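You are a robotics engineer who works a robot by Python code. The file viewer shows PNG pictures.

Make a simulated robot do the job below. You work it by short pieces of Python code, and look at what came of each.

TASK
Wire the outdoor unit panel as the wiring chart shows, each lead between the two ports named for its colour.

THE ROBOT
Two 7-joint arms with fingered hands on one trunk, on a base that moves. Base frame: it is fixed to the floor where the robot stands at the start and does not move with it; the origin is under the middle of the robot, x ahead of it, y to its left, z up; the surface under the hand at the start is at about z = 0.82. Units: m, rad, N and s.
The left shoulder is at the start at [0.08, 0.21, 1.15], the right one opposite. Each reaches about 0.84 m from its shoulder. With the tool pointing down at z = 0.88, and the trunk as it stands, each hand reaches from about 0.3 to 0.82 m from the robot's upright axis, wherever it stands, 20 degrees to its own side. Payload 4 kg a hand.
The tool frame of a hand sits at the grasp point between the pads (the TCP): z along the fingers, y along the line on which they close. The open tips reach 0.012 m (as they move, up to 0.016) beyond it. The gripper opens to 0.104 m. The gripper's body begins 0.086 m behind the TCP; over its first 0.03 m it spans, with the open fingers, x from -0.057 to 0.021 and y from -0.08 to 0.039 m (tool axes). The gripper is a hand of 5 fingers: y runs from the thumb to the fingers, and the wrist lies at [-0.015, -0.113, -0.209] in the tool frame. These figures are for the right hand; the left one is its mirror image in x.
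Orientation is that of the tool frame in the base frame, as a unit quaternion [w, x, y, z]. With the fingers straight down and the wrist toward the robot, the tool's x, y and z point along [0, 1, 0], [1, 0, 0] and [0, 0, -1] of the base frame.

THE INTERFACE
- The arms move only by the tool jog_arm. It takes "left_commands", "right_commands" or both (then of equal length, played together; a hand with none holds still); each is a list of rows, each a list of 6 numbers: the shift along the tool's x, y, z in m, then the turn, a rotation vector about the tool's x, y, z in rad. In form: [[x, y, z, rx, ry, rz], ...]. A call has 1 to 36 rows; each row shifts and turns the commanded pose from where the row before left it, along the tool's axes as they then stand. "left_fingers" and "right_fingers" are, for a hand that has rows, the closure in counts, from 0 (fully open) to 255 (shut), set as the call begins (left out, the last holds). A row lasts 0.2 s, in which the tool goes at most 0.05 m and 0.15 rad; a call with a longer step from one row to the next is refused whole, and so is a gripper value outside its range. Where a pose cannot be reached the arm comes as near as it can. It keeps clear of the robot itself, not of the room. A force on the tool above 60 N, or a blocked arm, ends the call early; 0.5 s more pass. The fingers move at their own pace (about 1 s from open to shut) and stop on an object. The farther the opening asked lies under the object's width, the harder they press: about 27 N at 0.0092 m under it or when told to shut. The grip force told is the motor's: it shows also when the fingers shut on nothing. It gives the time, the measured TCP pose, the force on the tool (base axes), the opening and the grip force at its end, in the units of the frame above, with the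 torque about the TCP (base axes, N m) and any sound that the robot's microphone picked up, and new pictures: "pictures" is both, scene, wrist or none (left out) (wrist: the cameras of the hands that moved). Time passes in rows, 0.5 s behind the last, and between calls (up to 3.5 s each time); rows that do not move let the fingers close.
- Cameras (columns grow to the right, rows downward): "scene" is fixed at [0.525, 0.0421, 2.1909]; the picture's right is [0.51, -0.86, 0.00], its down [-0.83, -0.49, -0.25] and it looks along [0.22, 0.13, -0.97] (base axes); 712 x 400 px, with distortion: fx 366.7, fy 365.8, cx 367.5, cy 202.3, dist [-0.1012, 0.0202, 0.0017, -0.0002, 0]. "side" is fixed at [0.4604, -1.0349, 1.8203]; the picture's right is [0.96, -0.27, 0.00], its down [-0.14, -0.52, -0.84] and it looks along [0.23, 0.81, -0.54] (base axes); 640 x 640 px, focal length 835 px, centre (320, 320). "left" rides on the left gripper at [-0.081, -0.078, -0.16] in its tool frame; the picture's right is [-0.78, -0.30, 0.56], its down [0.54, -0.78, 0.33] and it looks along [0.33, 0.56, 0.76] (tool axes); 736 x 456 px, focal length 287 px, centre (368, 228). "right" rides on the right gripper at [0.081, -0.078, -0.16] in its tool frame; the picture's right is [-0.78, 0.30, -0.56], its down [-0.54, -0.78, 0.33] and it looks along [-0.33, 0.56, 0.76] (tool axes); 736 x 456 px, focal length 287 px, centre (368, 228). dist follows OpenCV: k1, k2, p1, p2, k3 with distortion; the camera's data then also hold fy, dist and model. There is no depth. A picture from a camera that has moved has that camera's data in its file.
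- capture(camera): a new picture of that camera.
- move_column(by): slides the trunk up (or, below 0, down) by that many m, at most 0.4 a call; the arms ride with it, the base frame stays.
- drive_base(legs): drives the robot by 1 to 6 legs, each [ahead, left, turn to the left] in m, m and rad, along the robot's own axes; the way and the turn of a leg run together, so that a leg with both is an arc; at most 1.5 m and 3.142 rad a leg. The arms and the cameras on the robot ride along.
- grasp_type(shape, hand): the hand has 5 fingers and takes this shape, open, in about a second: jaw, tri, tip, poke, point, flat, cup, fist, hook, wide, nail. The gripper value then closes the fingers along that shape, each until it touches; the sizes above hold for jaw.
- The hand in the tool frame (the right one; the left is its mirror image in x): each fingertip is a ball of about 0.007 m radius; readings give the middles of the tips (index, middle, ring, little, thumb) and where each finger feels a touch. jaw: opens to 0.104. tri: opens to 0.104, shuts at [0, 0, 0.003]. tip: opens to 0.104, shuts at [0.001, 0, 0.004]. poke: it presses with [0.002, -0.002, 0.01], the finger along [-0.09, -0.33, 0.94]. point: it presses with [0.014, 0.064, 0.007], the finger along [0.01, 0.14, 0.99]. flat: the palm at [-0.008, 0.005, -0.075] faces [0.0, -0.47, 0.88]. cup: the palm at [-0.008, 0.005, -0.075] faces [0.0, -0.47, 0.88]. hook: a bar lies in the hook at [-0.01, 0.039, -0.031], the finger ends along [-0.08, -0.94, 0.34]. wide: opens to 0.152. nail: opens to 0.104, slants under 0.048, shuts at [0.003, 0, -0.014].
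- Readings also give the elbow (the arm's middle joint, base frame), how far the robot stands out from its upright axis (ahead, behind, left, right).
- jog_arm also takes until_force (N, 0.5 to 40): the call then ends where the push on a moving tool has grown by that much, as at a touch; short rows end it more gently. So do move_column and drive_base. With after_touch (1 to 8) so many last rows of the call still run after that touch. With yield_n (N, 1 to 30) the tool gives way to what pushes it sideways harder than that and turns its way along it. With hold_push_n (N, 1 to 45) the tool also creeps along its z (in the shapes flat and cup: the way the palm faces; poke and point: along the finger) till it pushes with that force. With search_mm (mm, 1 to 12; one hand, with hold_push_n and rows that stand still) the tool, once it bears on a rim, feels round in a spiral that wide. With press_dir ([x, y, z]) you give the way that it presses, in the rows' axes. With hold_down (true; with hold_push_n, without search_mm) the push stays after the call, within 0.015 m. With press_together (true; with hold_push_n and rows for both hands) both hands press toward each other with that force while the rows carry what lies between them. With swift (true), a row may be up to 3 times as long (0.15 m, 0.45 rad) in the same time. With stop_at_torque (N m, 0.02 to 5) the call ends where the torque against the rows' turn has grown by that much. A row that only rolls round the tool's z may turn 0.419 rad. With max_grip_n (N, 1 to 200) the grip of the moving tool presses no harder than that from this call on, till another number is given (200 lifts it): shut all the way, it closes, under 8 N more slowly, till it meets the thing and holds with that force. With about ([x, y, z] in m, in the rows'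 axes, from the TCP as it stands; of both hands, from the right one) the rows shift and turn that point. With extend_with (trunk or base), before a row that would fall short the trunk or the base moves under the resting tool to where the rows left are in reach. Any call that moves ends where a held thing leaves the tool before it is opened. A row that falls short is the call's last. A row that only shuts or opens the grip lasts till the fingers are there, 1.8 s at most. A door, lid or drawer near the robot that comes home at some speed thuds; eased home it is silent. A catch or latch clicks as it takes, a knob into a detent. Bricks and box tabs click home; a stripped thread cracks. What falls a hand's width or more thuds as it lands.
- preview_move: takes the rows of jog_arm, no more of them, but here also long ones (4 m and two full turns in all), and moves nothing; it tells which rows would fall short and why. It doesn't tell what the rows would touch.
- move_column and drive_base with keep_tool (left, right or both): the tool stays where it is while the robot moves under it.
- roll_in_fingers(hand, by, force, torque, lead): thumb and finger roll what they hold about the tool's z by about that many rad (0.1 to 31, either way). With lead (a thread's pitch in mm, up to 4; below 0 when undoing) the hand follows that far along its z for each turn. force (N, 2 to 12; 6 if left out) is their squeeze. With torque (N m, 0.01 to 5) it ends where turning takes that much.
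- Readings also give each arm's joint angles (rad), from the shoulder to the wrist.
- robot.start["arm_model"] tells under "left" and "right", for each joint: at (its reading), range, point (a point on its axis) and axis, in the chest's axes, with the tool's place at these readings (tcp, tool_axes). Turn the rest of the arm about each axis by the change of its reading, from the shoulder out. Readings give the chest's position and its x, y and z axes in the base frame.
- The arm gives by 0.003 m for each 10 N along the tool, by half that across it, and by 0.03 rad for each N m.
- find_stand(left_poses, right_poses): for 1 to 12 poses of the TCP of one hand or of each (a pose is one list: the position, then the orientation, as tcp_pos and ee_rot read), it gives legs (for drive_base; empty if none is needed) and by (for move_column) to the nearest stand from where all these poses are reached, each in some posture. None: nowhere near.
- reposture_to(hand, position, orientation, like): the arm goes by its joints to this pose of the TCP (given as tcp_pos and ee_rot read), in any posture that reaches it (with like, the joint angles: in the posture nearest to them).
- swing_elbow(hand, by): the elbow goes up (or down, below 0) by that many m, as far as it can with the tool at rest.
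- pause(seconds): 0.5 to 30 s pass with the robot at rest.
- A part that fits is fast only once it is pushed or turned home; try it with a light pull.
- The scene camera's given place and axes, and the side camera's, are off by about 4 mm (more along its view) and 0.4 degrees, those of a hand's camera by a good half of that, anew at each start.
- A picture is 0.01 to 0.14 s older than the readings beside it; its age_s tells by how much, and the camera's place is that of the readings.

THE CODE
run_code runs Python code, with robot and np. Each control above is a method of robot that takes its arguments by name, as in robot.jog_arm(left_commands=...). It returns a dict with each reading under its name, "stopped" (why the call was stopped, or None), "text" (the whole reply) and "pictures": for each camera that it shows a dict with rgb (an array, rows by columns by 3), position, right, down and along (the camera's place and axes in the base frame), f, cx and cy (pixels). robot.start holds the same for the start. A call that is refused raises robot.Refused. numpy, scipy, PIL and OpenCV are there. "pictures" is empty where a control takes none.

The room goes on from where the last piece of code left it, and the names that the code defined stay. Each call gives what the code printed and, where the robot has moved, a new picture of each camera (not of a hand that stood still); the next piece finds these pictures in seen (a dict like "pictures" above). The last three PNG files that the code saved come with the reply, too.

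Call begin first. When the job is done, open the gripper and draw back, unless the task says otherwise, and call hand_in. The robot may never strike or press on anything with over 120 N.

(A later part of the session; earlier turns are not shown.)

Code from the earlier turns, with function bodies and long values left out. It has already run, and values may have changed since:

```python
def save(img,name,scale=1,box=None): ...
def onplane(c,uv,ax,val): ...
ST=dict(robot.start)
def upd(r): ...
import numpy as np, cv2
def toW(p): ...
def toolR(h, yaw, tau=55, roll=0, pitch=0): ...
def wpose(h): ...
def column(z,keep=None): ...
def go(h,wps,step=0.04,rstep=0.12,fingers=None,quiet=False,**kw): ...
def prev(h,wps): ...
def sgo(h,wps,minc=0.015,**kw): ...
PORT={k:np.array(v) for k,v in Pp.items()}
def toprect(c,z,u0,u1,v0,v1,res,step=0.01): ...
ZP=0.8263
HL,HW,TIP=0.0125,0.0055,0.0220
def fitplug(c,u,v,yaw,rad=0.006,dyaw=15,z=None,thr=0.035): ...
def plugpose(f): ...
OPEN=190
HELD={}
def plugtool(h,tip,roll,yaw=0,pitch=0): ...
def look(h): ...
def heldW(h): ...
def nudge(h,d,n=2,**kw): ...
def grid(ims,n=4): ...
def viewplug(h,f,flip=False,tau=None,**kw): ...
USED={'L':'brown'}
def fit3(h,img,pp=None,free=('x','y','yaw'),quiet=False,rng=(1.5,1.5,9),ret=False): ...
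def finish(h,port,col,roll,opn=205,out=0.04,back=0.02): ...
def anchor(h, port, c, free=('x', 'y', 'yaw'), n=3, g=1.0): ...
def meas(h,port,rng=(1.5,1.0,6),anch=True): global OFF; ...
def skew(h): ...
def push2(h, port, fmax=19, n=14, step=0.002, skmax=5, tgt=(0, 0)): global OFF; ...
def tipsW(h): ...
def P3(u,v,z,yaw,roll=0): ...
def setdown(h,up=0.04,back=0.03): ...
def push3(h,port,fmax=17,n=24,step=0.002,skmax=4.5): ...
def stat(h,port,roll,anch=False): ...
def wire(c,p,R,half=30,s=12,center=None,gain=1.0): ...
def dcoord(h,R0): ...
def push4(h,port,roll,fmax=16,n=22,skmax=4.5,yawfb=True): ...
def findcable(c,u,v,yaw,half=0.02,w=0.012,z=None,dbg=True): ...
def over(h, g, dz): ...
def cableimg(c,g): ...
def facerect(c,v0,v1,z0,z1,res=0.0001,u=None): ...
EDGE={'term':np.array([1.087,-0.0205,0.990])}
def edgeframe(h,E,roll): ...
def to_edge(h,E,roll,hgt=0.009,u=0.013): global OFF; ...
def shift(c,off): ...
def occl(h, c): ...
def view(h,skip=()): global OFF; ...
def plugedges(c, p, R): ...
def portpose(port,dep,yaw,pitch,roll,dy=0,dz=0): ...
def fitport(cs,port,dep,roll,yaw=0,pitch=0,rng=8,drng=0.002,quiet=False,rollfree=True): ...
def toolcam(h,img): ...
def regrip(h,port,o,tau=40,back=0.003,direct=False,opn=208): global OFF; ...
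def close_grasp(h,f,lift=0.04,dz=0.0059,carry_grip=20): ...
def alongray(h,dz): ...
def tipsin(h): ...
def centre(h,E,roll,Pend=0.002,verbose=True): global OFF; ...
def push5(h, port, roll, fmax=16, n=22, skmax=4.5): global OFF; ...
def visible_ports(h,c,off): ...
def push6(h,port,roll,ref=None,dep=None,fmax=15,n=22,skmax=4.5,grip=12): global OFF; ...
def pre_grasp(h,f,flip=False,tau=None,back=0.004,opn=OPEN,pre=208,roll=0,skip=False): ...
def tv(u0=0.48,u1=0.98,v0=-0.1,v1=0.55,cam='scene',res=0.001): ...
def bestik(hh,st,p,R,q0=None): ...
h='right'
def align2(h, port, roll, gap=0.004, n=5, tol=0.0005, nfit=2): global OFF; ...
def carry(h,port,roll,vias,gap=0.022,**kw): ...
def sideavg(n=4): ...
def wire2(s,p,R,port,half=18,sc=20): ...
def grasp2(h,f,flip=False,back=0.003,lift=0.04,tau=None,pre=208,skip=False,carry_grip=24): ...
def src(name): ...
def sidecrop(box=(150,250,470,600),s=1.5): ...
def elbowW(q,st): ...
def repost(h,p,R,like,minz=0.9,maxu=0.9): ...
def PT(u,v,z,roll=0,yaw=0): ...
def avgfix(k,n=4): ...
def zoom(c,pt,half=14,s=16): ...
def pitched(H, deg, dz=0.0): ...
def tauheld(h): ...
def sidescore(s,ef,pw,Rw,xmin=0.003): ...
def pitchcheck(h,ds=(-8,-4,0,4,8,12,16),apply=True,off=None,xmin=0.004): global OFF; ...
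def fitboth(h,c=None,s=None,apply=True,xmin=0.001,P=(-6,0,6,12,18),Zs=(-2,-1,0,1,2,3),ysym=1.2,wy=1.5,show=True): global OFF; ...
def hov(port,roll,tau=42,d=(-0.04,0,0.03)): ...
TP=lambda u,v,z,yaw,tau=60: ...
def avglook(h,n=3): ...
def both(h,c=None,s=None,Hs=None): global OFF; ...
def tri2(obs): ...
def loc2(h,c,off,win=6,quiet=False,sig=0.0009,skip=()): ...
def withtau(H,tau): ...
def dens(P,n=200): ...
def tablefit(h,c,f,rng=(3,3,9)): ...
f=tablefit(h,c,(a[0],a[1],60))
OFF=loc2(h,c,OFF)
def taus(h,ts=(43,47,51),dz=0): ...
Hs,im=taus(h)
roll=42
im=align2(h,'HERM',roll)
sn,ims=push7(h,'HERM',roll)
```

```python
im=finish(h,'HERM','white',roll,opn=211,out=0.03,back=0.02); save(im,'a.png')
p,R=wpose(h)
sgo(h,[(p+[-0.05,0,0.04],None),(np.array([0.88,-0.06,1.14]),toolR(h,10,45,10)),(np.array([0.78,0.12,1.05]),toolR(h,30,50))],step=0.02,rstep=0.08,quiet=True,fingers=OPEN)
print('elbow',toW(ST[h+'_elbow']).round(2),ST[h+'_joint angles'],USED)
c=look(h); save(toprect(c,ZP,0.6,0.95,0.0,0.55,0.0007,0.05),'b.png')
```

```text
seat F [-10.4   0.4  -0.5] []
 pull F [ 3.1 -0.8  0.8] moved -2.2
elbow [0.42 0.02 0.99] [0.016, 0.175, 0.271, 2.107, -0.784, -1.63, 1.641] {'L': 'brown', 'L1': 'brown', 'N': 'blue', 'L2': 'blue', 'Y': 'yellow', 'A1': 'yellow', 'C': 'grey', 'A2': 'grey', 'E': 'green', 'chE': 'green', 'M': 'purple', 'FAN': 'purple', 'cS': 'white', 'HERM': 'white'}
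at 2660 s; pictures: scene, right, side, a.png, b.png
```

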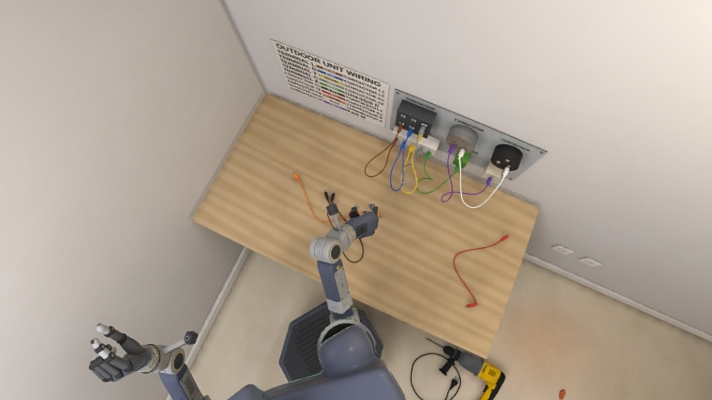

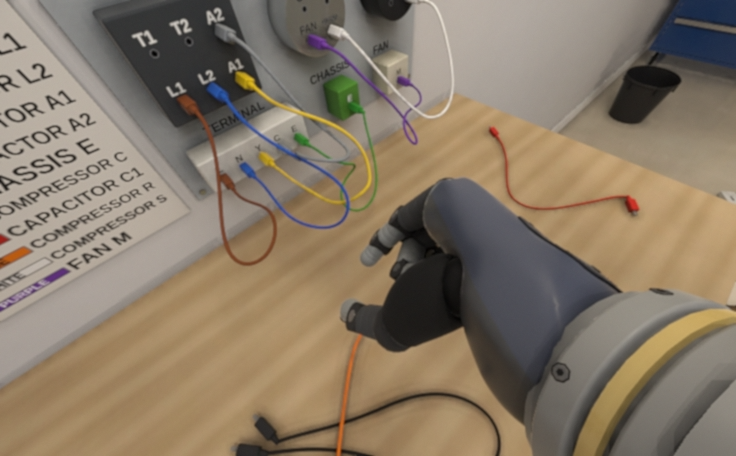

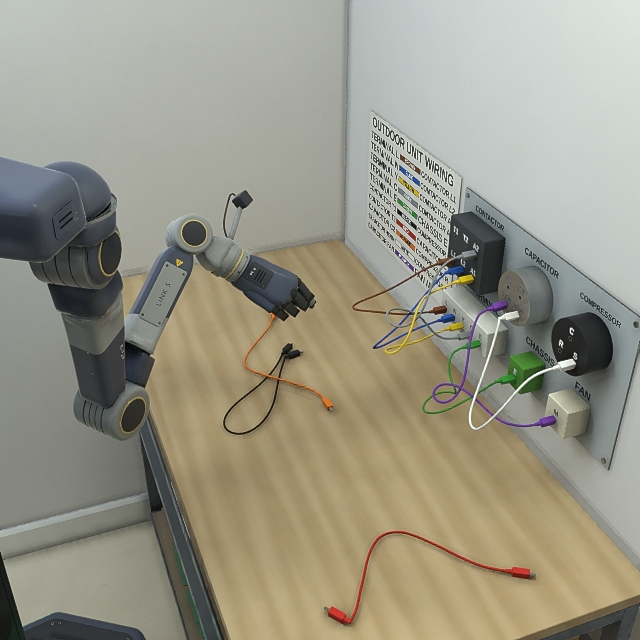

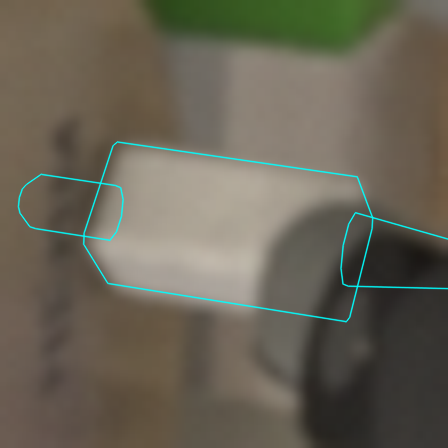

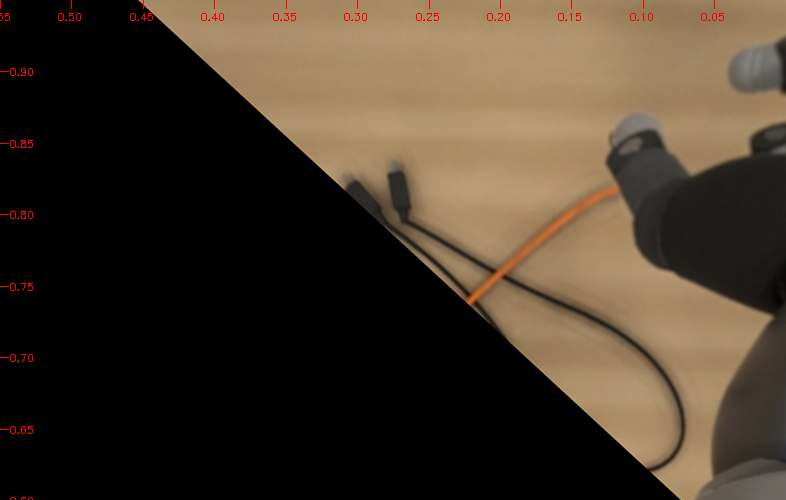

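```python
s=avgfix('side',2); f0=fitplug(s,0.83,0.44,62,rad=0.008,dyaw=20); print(np.round(f0,3))
column(1.26)
sgo(h,[(np.array([0.78,0.30,0.98]),toolR(h,50,45))],quiet=True)
f,c=viewplug(h,f0); print('elbow',toW(ST[h+'_elbow']).round(2),ST[h+'_joint angles'])
save(wire(c,*plugpose(f),half=40,s=5),'a.png'); save(tv(0.55,0.95,0.0,0.55,'scene',0.0007),'b.png')
```

```text
[  0.831   0.483 158.706]
Traceback (most recent call last):
  File "code285", line 4, in <module>
    f,c=viewplug(h,f0); print('elbow',toW(ST[h+'_elbow']).round(2),ST[h+'_joint angles'])
        ~~~~~~~~^^^^^^
Exception: right hand would fall short: row 4 (row 4: joint 4 at its end (1 is at the shoulder); short by 0.041 m and 0.367 rad; no clear posture reaches the last pose from here; it does with the base 0.2 m ahead and 0.0 to the left; with extend_with the robot looks for a place from which the rows are in reach)
at 2662 s; pictures: scene, right, left, side
```

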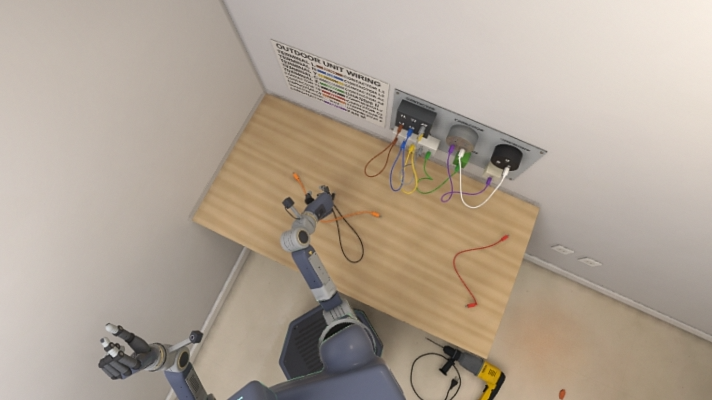

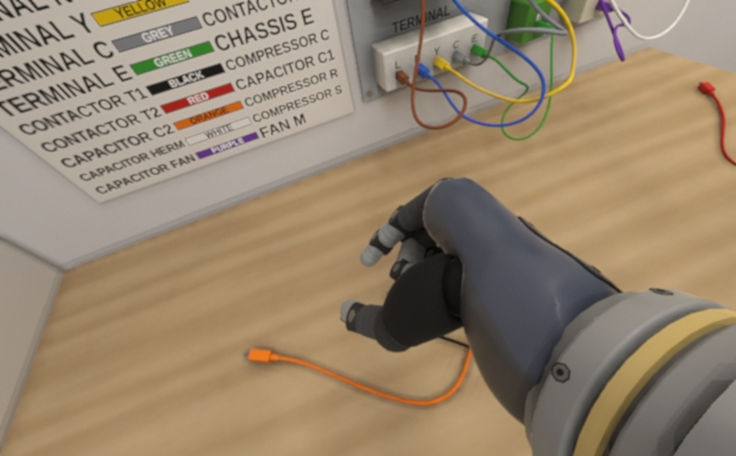

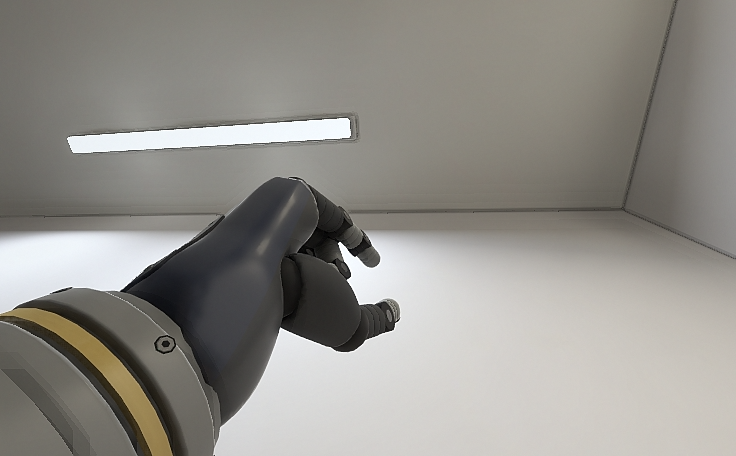

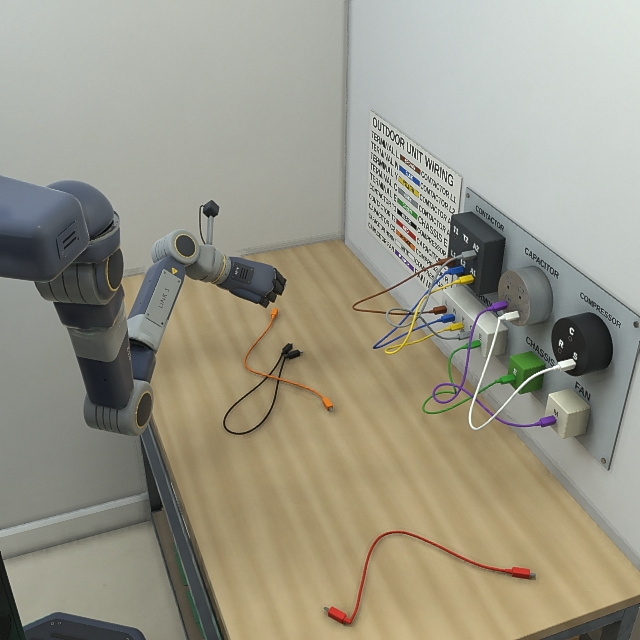

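```python
c=look(h); a=onplane(c,(260,355),2,ZP); f0=fitplug(c,a[0],a[1],60); print(np.round(f0,4))
f,c=viewplug(h,f0); print('elbow',toW(ST[h+'_elbow']).round(2),ST[h+'_joint angles'])
save(wire(c,*plugpose(f),half=40,s=5),'a.png'); save(tv(0.55,0.95,0.0,0.55,'side',0.0007),'b.png')
```

```text
[ 0.8296  0.4343 60.0893]
plug (0.8295, 0.4355, 59.6518)
elbow [0.45 0.06 0.97] [-0.082, 0.374, 0.106, 1.279, -0.756, -0.96, 1.957]
at 2664 s; pictures: scene, right, side, a.png, b.png
```

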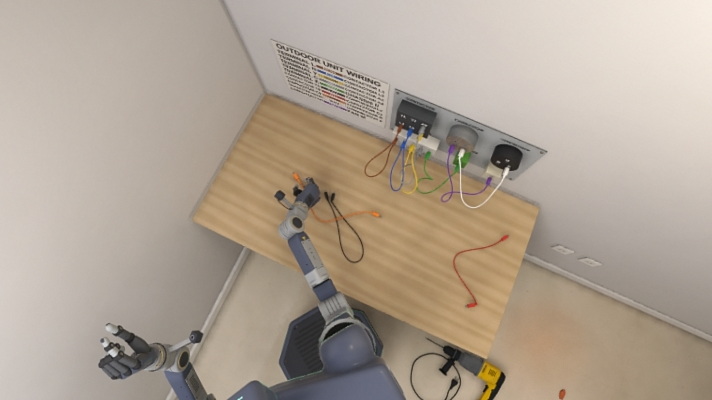

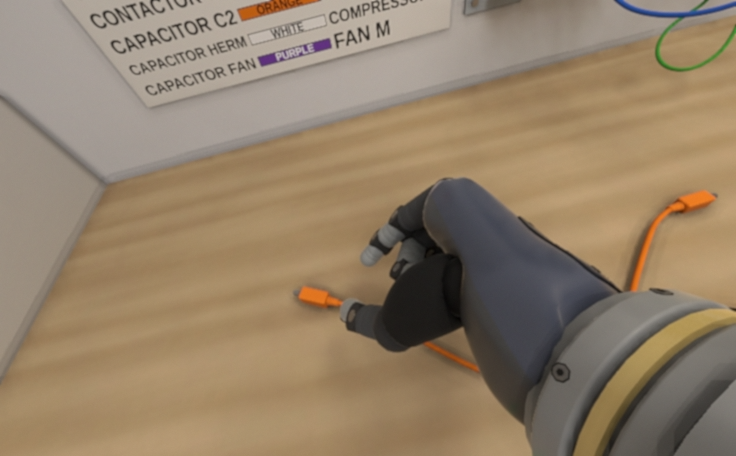

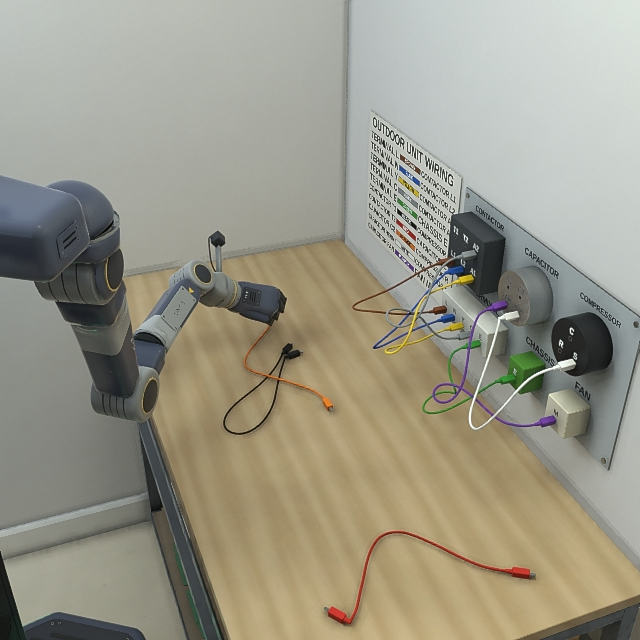

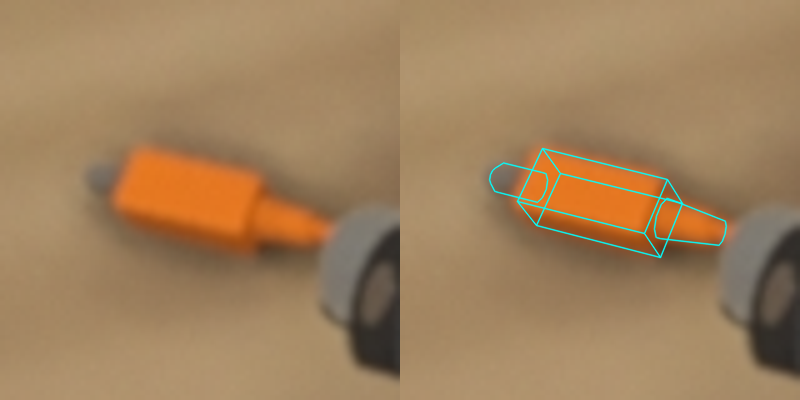

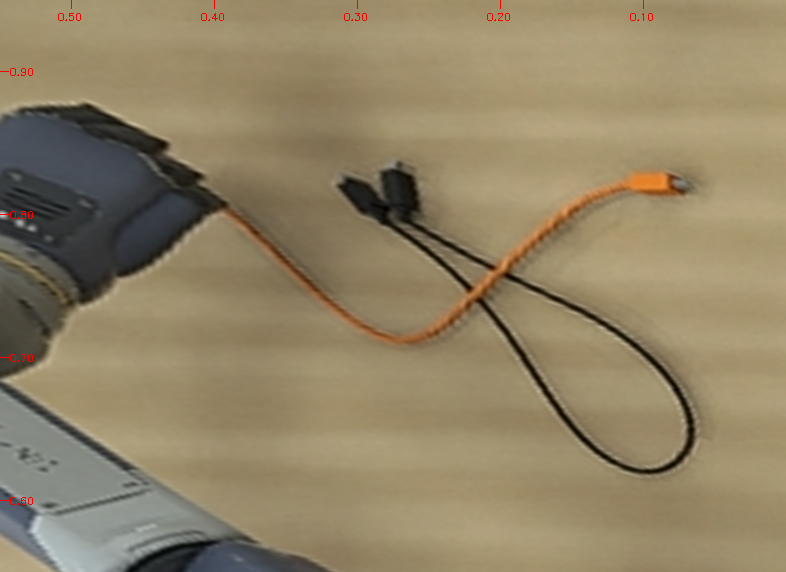

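```python
im=grasp2(h,f,back=0.004,carry_grip=20); save(im,'a.png')
sgo(h,[PT(0.82,0.38,0.97,0,50)],step=0.012,rstep=0.07,quiet=True)
column(1.32)
sgo(h,[PT(0.83,0.24,1.15,0,25),PT(0.85,0.12,1.25,0,10)],step=0.012,rstep=0.07,quiet=True); print('elbow',toW(ST[h+'_elbow']).round(2),ST[h+'_joint angles'])
c=look(h); HELD[h]=fit3(h,c['rgb']); print(tipsin(h))
```

```text
touch 0.7/1.0N 1.5/2.0N {4: [-1.0, 3.0, -10.0]} tips z [8.1 8.2]
inhand fit {'x': 0.9, 'y': -1.0, 'yaw': 3.6}
fit3 {'x': 1.2, 'y': 0.7, 'yaw': -2.4} score 0.88 n=52
fit3 {'x': 0.2, 'y': -0.5, 'yaw': -0.1} score 0.96 n=53
e -0.7 F [-0.2 -0.1  0.9] g 9 tips in plug frame mm [[-5.2, -9.4, 3.4], [-5.0, 12.5, 4.1]]
elbow [0.52 0.18 1.13] [-0.044, 0.948, 0.389, 1.782, -1.342, -1.784, 1.449]
fit3 {'x': 1.0, 'y': -0.7, 'yaw': -1.6} score 0.91 n=52
[[-5.9, -8.9, 3.4], [-6.9, 11.9, 5.1]]
at 2688 s; pictures: scene, right, left, side, a.png
```

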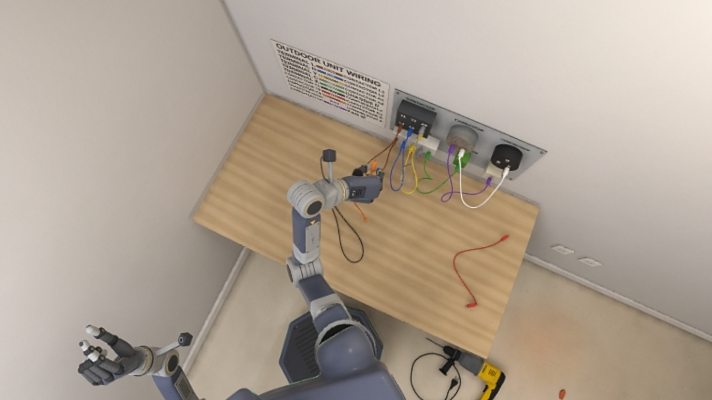

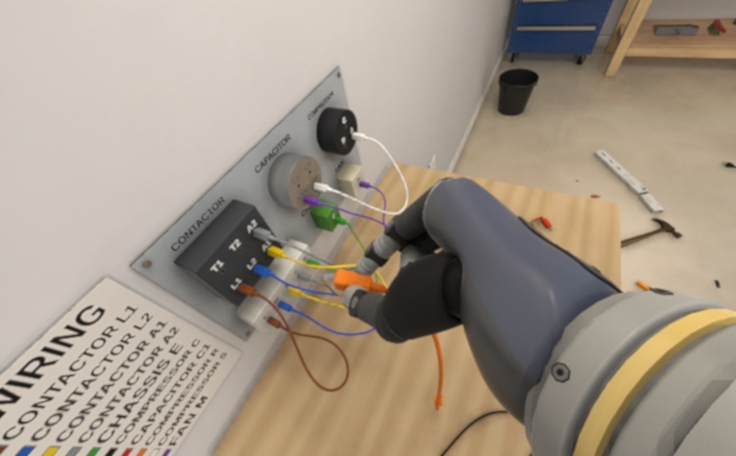

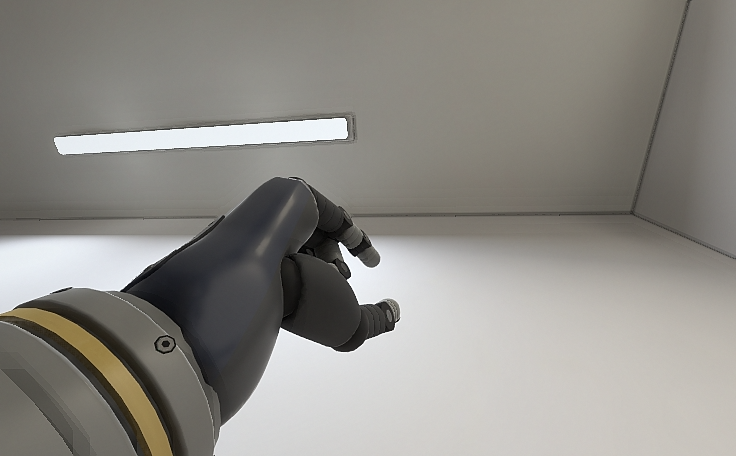

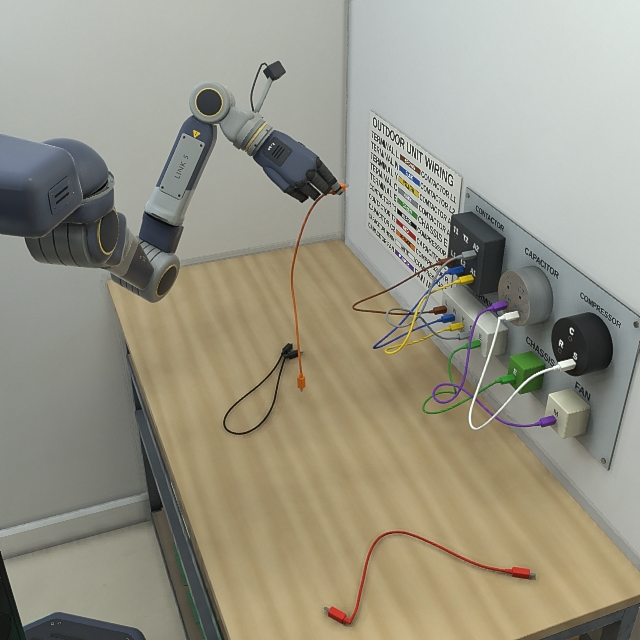

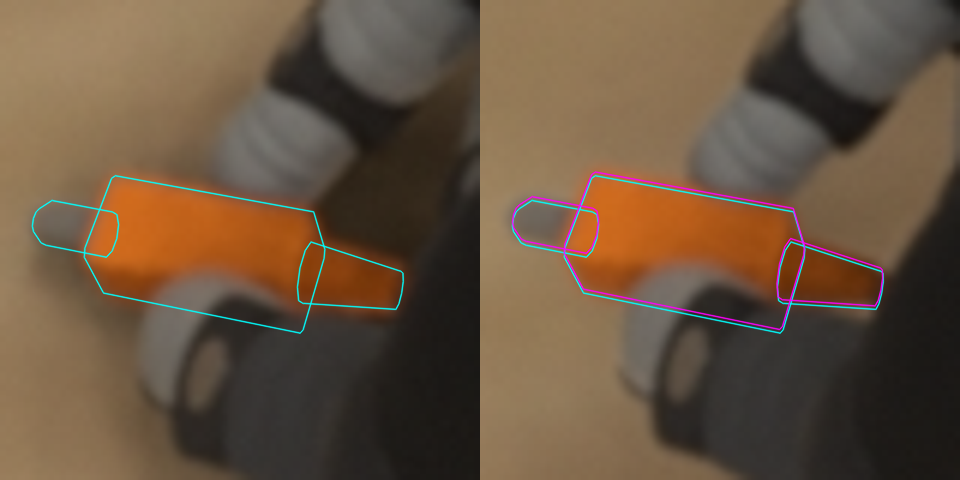

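```python
sgo(h,[PT(0.88,0.02,1.25,15,0)],step=0.012,rstep=0.07,quiet=True)
c=avglook(h); OFF=loc2(h,c,OFF); s=avgfix('side')
save(facerect(c,-0.02,0.18,1.04,1.20,0.00025),'a.png'); save(facerect(s,-0.02,0.18,1.04,1.20,0.00025,u=1.087) ,'b.png'); print(PORT['A2'],PORT['A1'],PORT['L1'],OFF)
```

```text
NO PORTS []
[1.087  0.0499 1.1185] [1.087  0.0498 1.0685] [1.0869 0.1221 1.0684] [-0.0026 -0.0014  0.0014]
at 2694 s; pictures: scene, right, side, a.png, b.png
```

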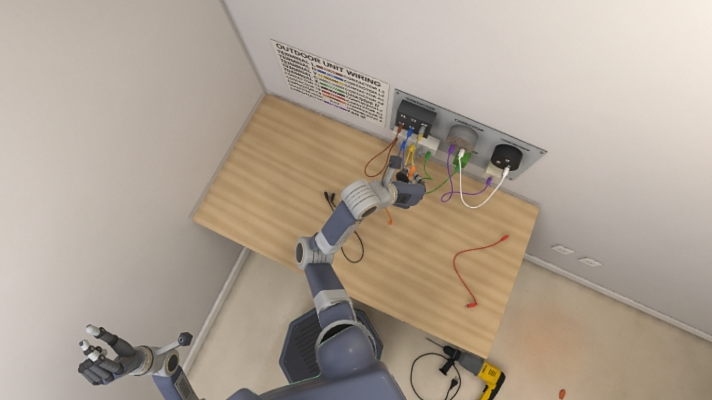

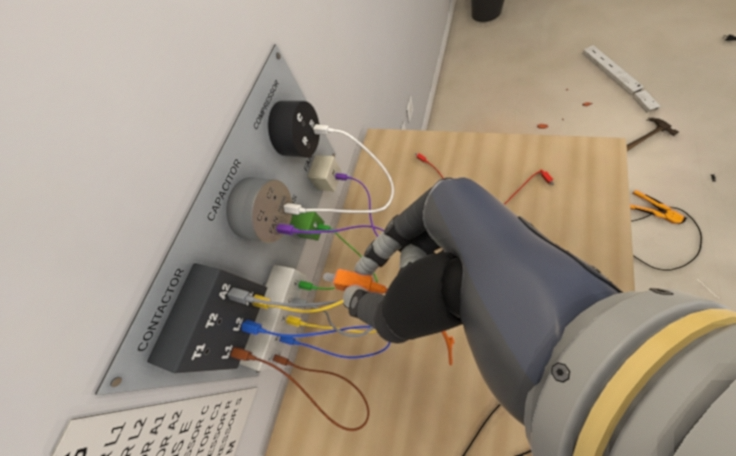

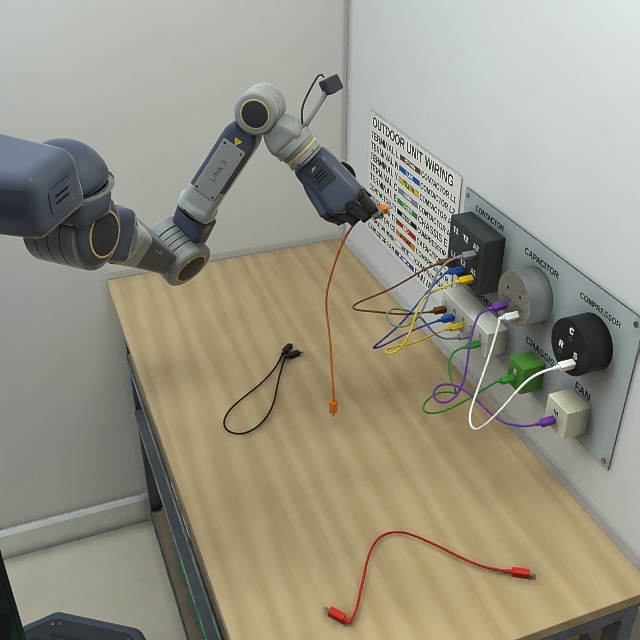

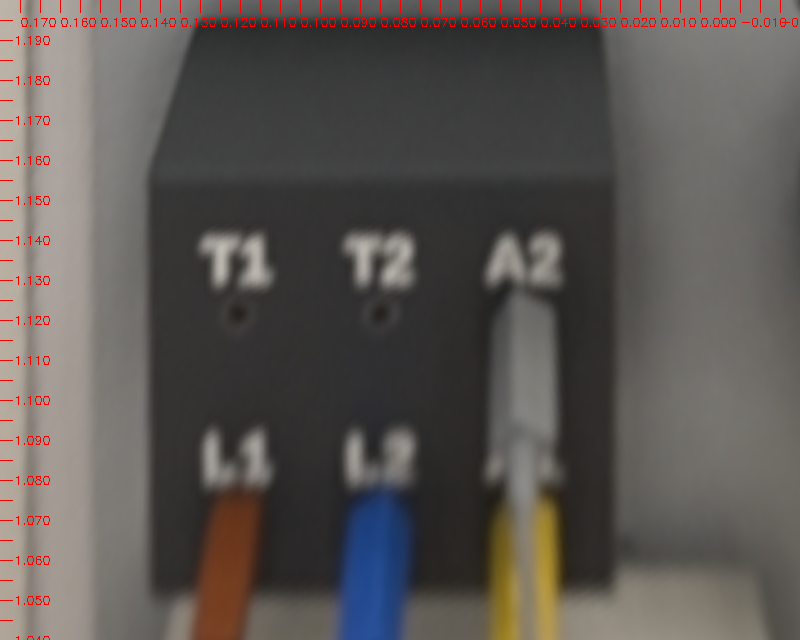

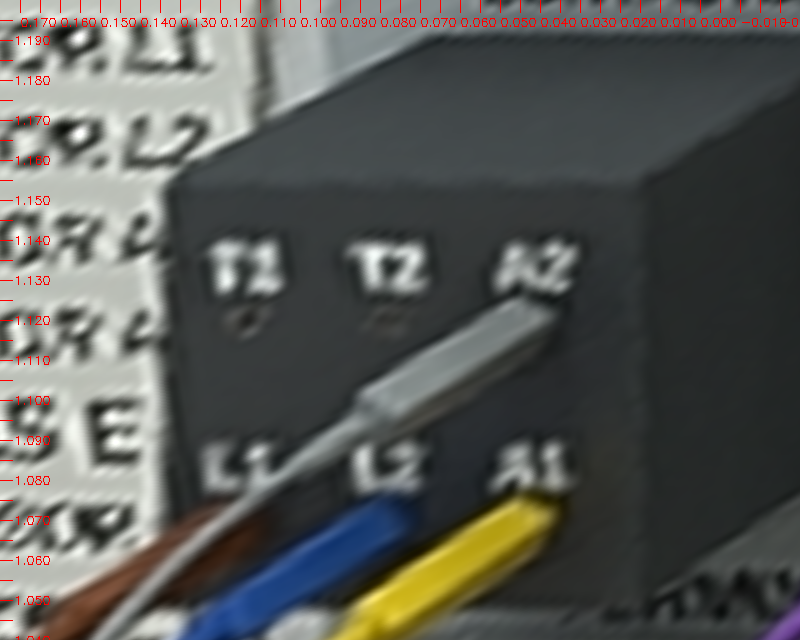

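```python
EDGE['con']=np.array([1.087,0.028,1.1525])
sgo(h,[PT(0.92,-0.01,1.245,20,0),PT(0.98,0.0,1.20,35,0),PT(1.025,0.008,1.175,45,0)],step=0.01,rstep=0.06,quiet=True,minc=0.01)
print('elbow',toW(ST[h+'_elbow']).round(2),ST[h+'_joint angles'])
c=look(h); OFF=loc2(h,c,OFF); HELD[h]=fit3(h,c['rgb']); print(tipsin(h))
im=wire(c,*heldW(h),half=32,s=7,gain=1.2); save(im,'a.png'); save(sidecrop((300,180,600,480),2),'b.png')
print(prev(h,[plugtool(h,EDGE['con']+[0.035,0,0],45)])['text'][:100])
```

```text
elbow [0.64 0.14 1.21] [0.445, 1.23, 0.941, 1.323, -0.745, -1.513, 1.607]
off [-2.4 -1.4  0.6] sd [0.3 0.4 0.5] rot [ 0.08 -0.02 -0.16] A2:0.97/0.1 C1:0.95/0.1 C2:0.89/0.1 T1:0.97/0.1 T2:0.97/0.1
fit3 {'x': 0.9, 'y': 0.4, 'yaw': -0.1} score 1.13 n=54
[[-6.8, -9.3, 3.4], [-7.9, 11.5, 5.1]]
every row is in reach
right fingertips at the last pose, as now bent (base frame): [[1.086, 0.127, 1
at 2699 s; pictures: scene, right, side, a.png, b.png
```

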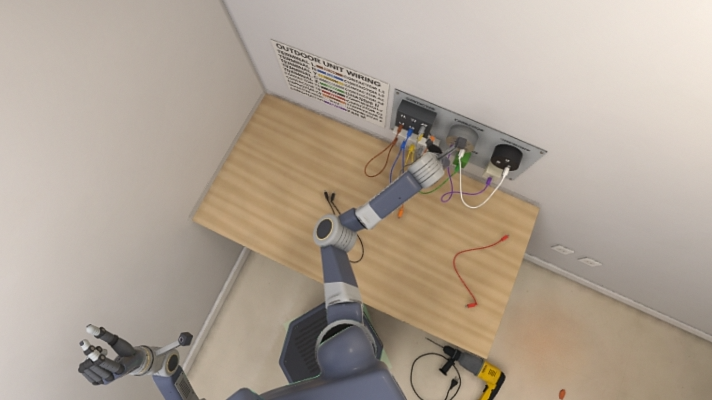

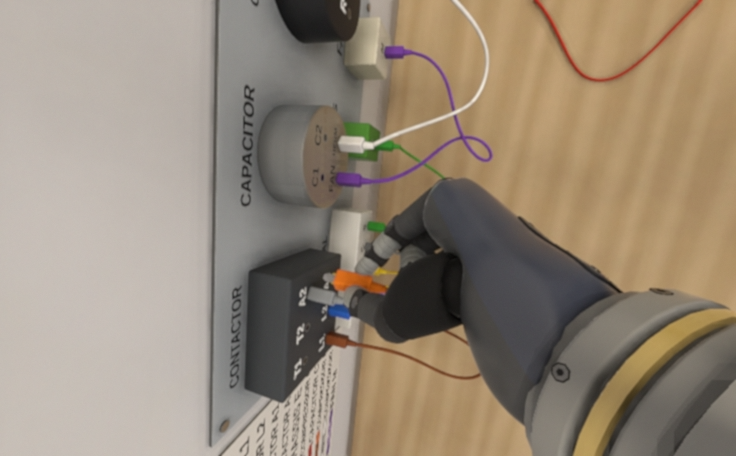

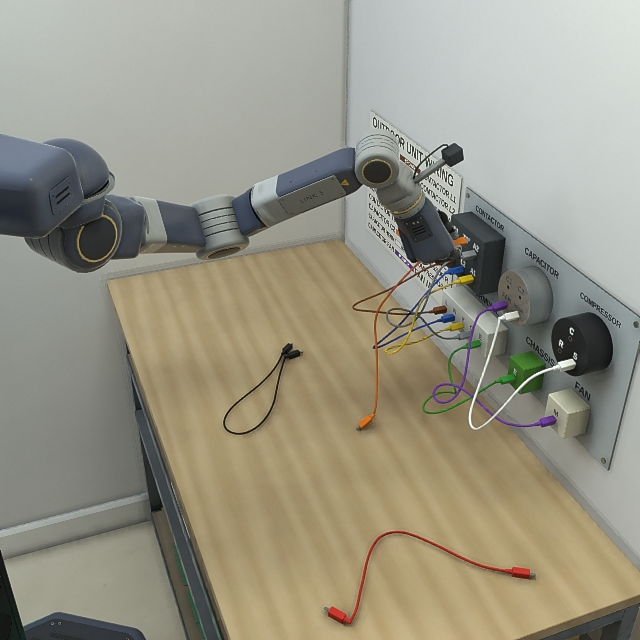

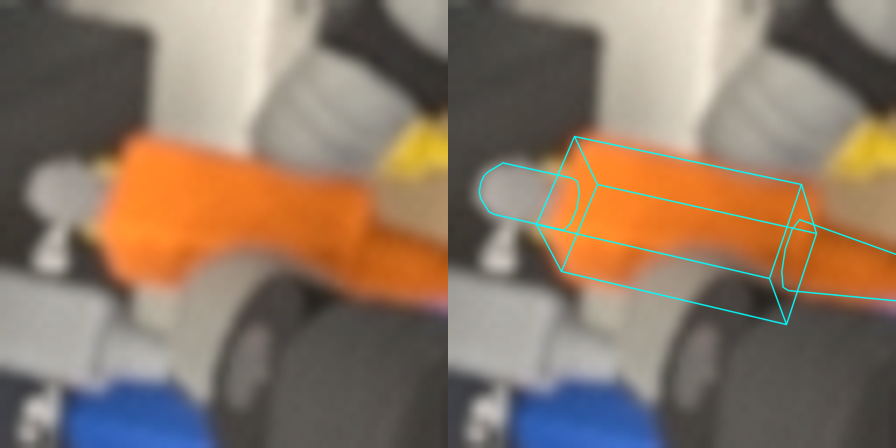

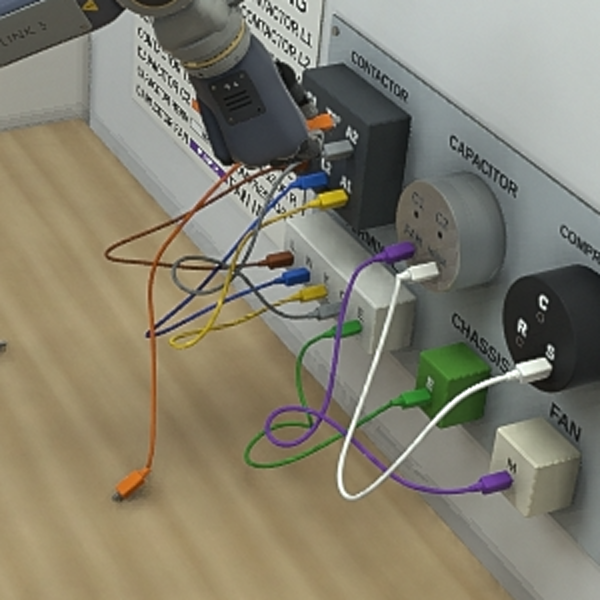

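```python
im=centre(h,EDGE['con'],45,Pend=0.0024); save(im,'a.png'); save(sidecrop((300,180,600,480),2),'b.png')
```

```text
over edge [13.2  0.  11.8] [0.  0.3]
 over edge [12.7 -0.4  8.6] [0.  0.2]
  -0.4/8.6/1.0N -0.4/7.9/1.8N 0.2/5.6/0.1N -0.1/5.6/0.3N -0.6/4.8/1.6N -0.2/4.7/1.8N -0.3/3.7/3.4N -0.5/2.3/2.9N  slid 2.7
fit3 {'x': 0.6, 'y': 0.2, 'yaw': 6.0} score 1.18 n=57
 tips in plug frame mm [[-8.3, -5.4, 1.5], [-6.9, 12.1, 3.1]]
at 2725 s; pictures: scene, right, side, a.png, b.png
```

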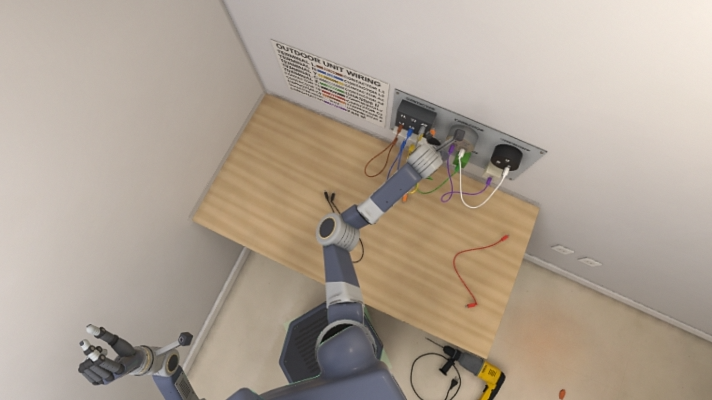

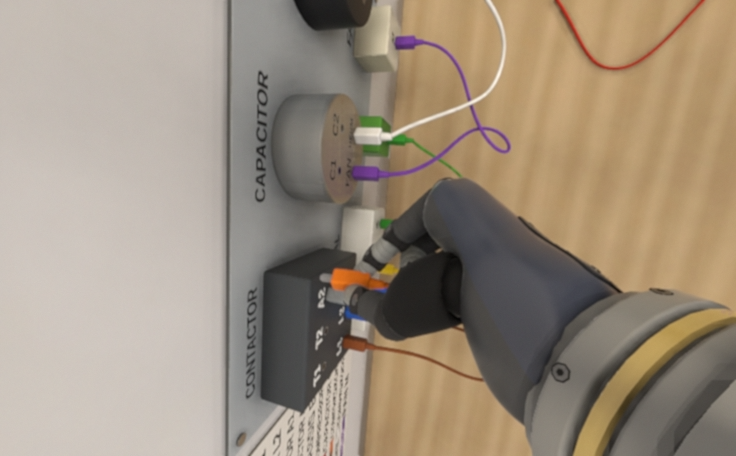

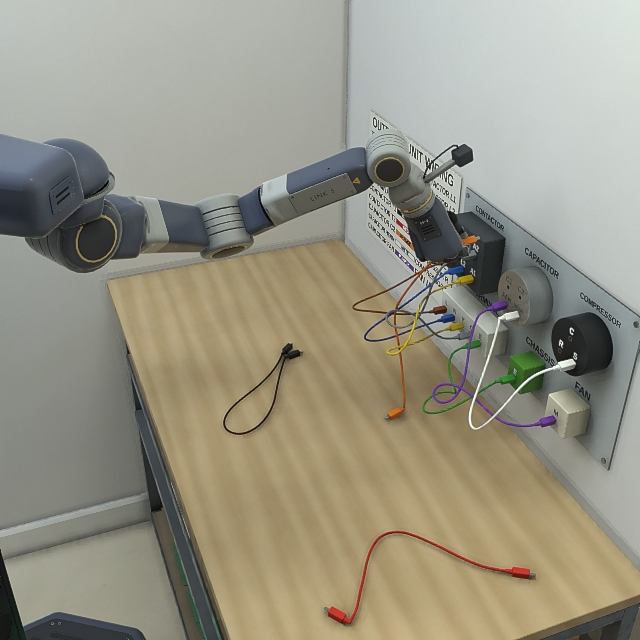

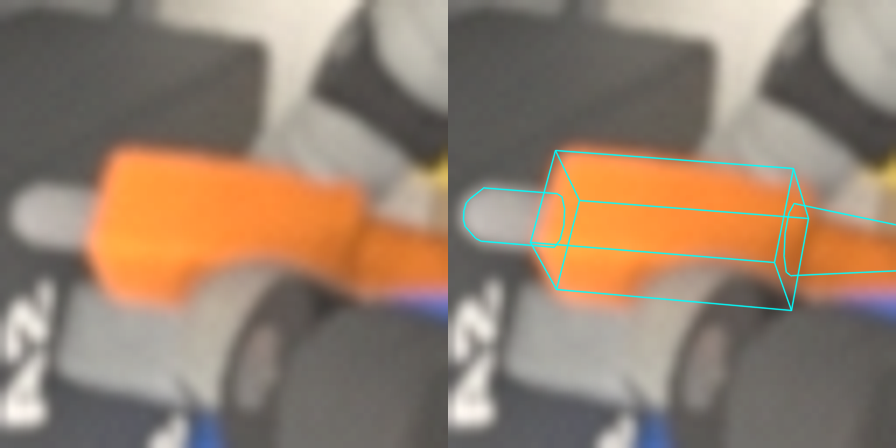

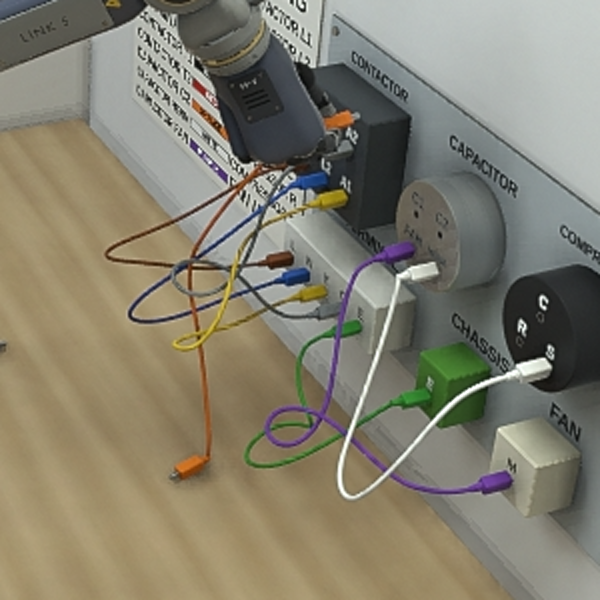

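```python
for i in range(2):
    nudge(h,[-0.002,0,0.002],2); upd(robot.pause(seconds=0.5)); print(np.round(np.array(ST[h+'_fingertips'])[[0,4]]*1000,1).tolist(),ST[h+'_gripper_force'],ST[h+'_gripper_width'],[np.round(np.array(t)*1000,1).tolist() if t else None for t in ST.get(h+'_touch')])
save(fitboth(h,apply=False,P=(-6,0,6,12),Zs=(-1,0,1,2,3,4,5),xmin=-0.002,wy=0.0),'b.png')
```

```text
[[1.5, 6.9, 3.9], [1.9, -10.6, 2.1]] 6.9 0.0046 [[0.9, 5.5, 3.8], None, None, None, [1.8, -6.9, 3.7]]
[[1.5, 6.9, 3.9], [1.4, -11.6, 2.8]] 6.5 0.0032 [[1.6, 4.4, 4.1], None, None, None, [1.2, -7.5, 2.7]]
  start 6 3 cost -258.5 tau 45.4 [[-6.1, -8.3, -2.9], [-4.4, 10.1, -1.6]] tip [22.4 -5.2 20.7]
  start 6 4 cost -258.4 tau 46.2 [[-6.2, -8.3, -2.7], [-4.6, 10.1, -1.3]] tip [22.5 -5.1 20.8]
  start 0 5 cost -257.8 tau 42.8 [[-5.7, -8.5, -3.7], [-4.3, 9.9, -2.4]] tip [22. -5. 21.]
at 2729 s; pictures: scene, right, side, b.png
```

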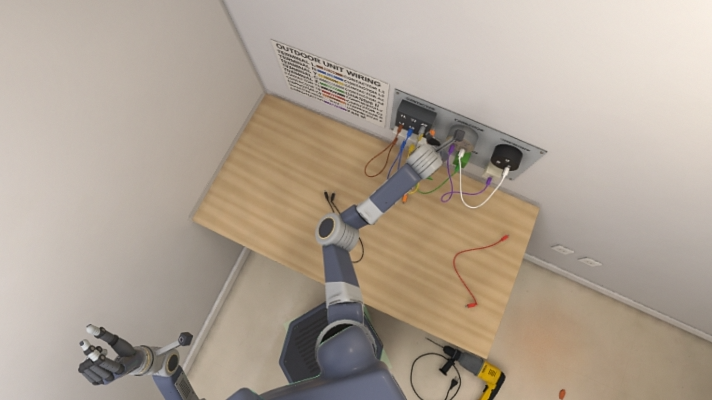

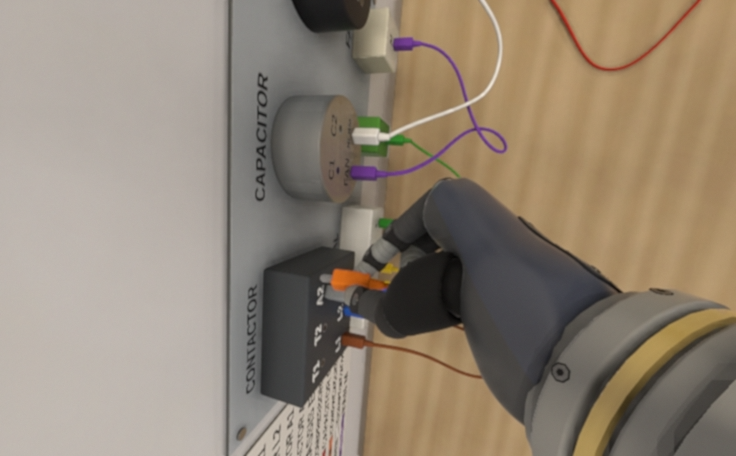

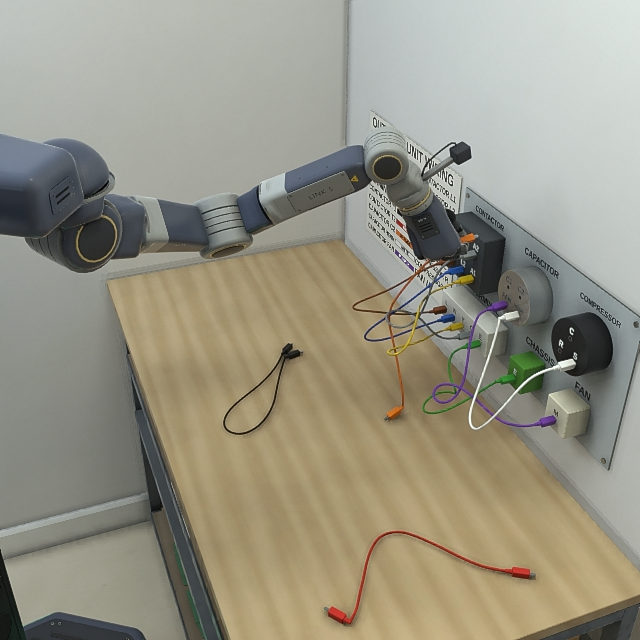

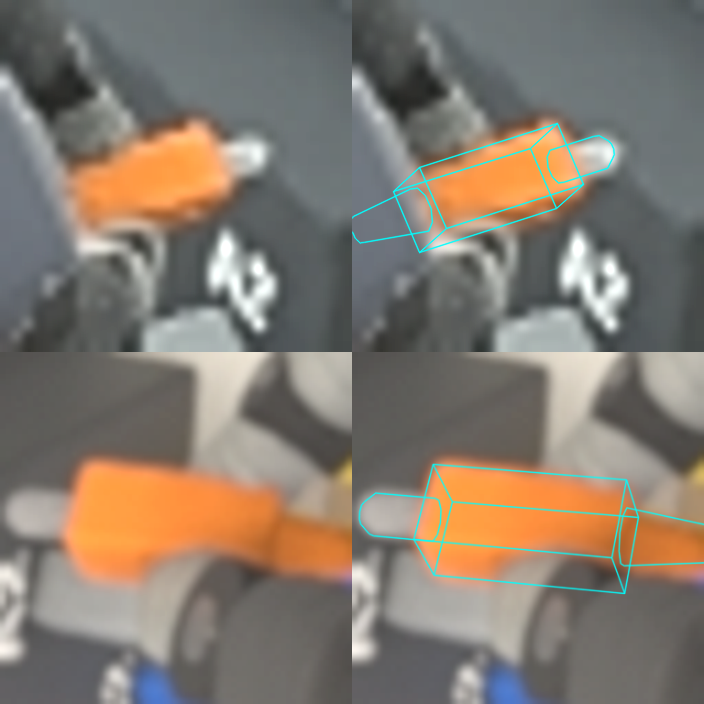

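```python
ims=[]
sgo(h,[PT(0.99,0.015,1.20,35,0),PT(0.95,0.02,1.24,20,0)],step=0.008,rstep=0.05,quiet=True,minc=0.01); ims.append(sidecrop((280,180,580,480),1.6))
sgo(h,[PT(0.90,0.02,1.27,12,0)],step=0.008,rstep=0.05,quiet=True,minc=0.01); ims.append(sidecrop((280,180,580,480),1.6))
print(np.round(np.array(ST[h+'_fingertips'])[[0,4]]*1000,1).tolist(),ST[h+'_gripper_force'],ST[h+'_gripper_width'])
save(np.hstack(ims),'a.png')
c=avglook(h); HELD[h]=fit3(h,c['rgb']); save(wire(c,*heldW(h),half=32,s=7,gain=1.0),'b.png'); print(tipsin(h))
```

```text
[[1.5, 6.9, 3.9], [1.2, -11.9, 2.8]] 6.7 0.0029
fit3 {'x': -0.8, 'y': 0.0, 'yaw': -3.4} score 0.95 n=61
[[-7.2, -5.8, 1.5], [-6.7, 13.0, 2.1]]
at 2738 s; pictures: scene, right, side, a.png, b.png
```

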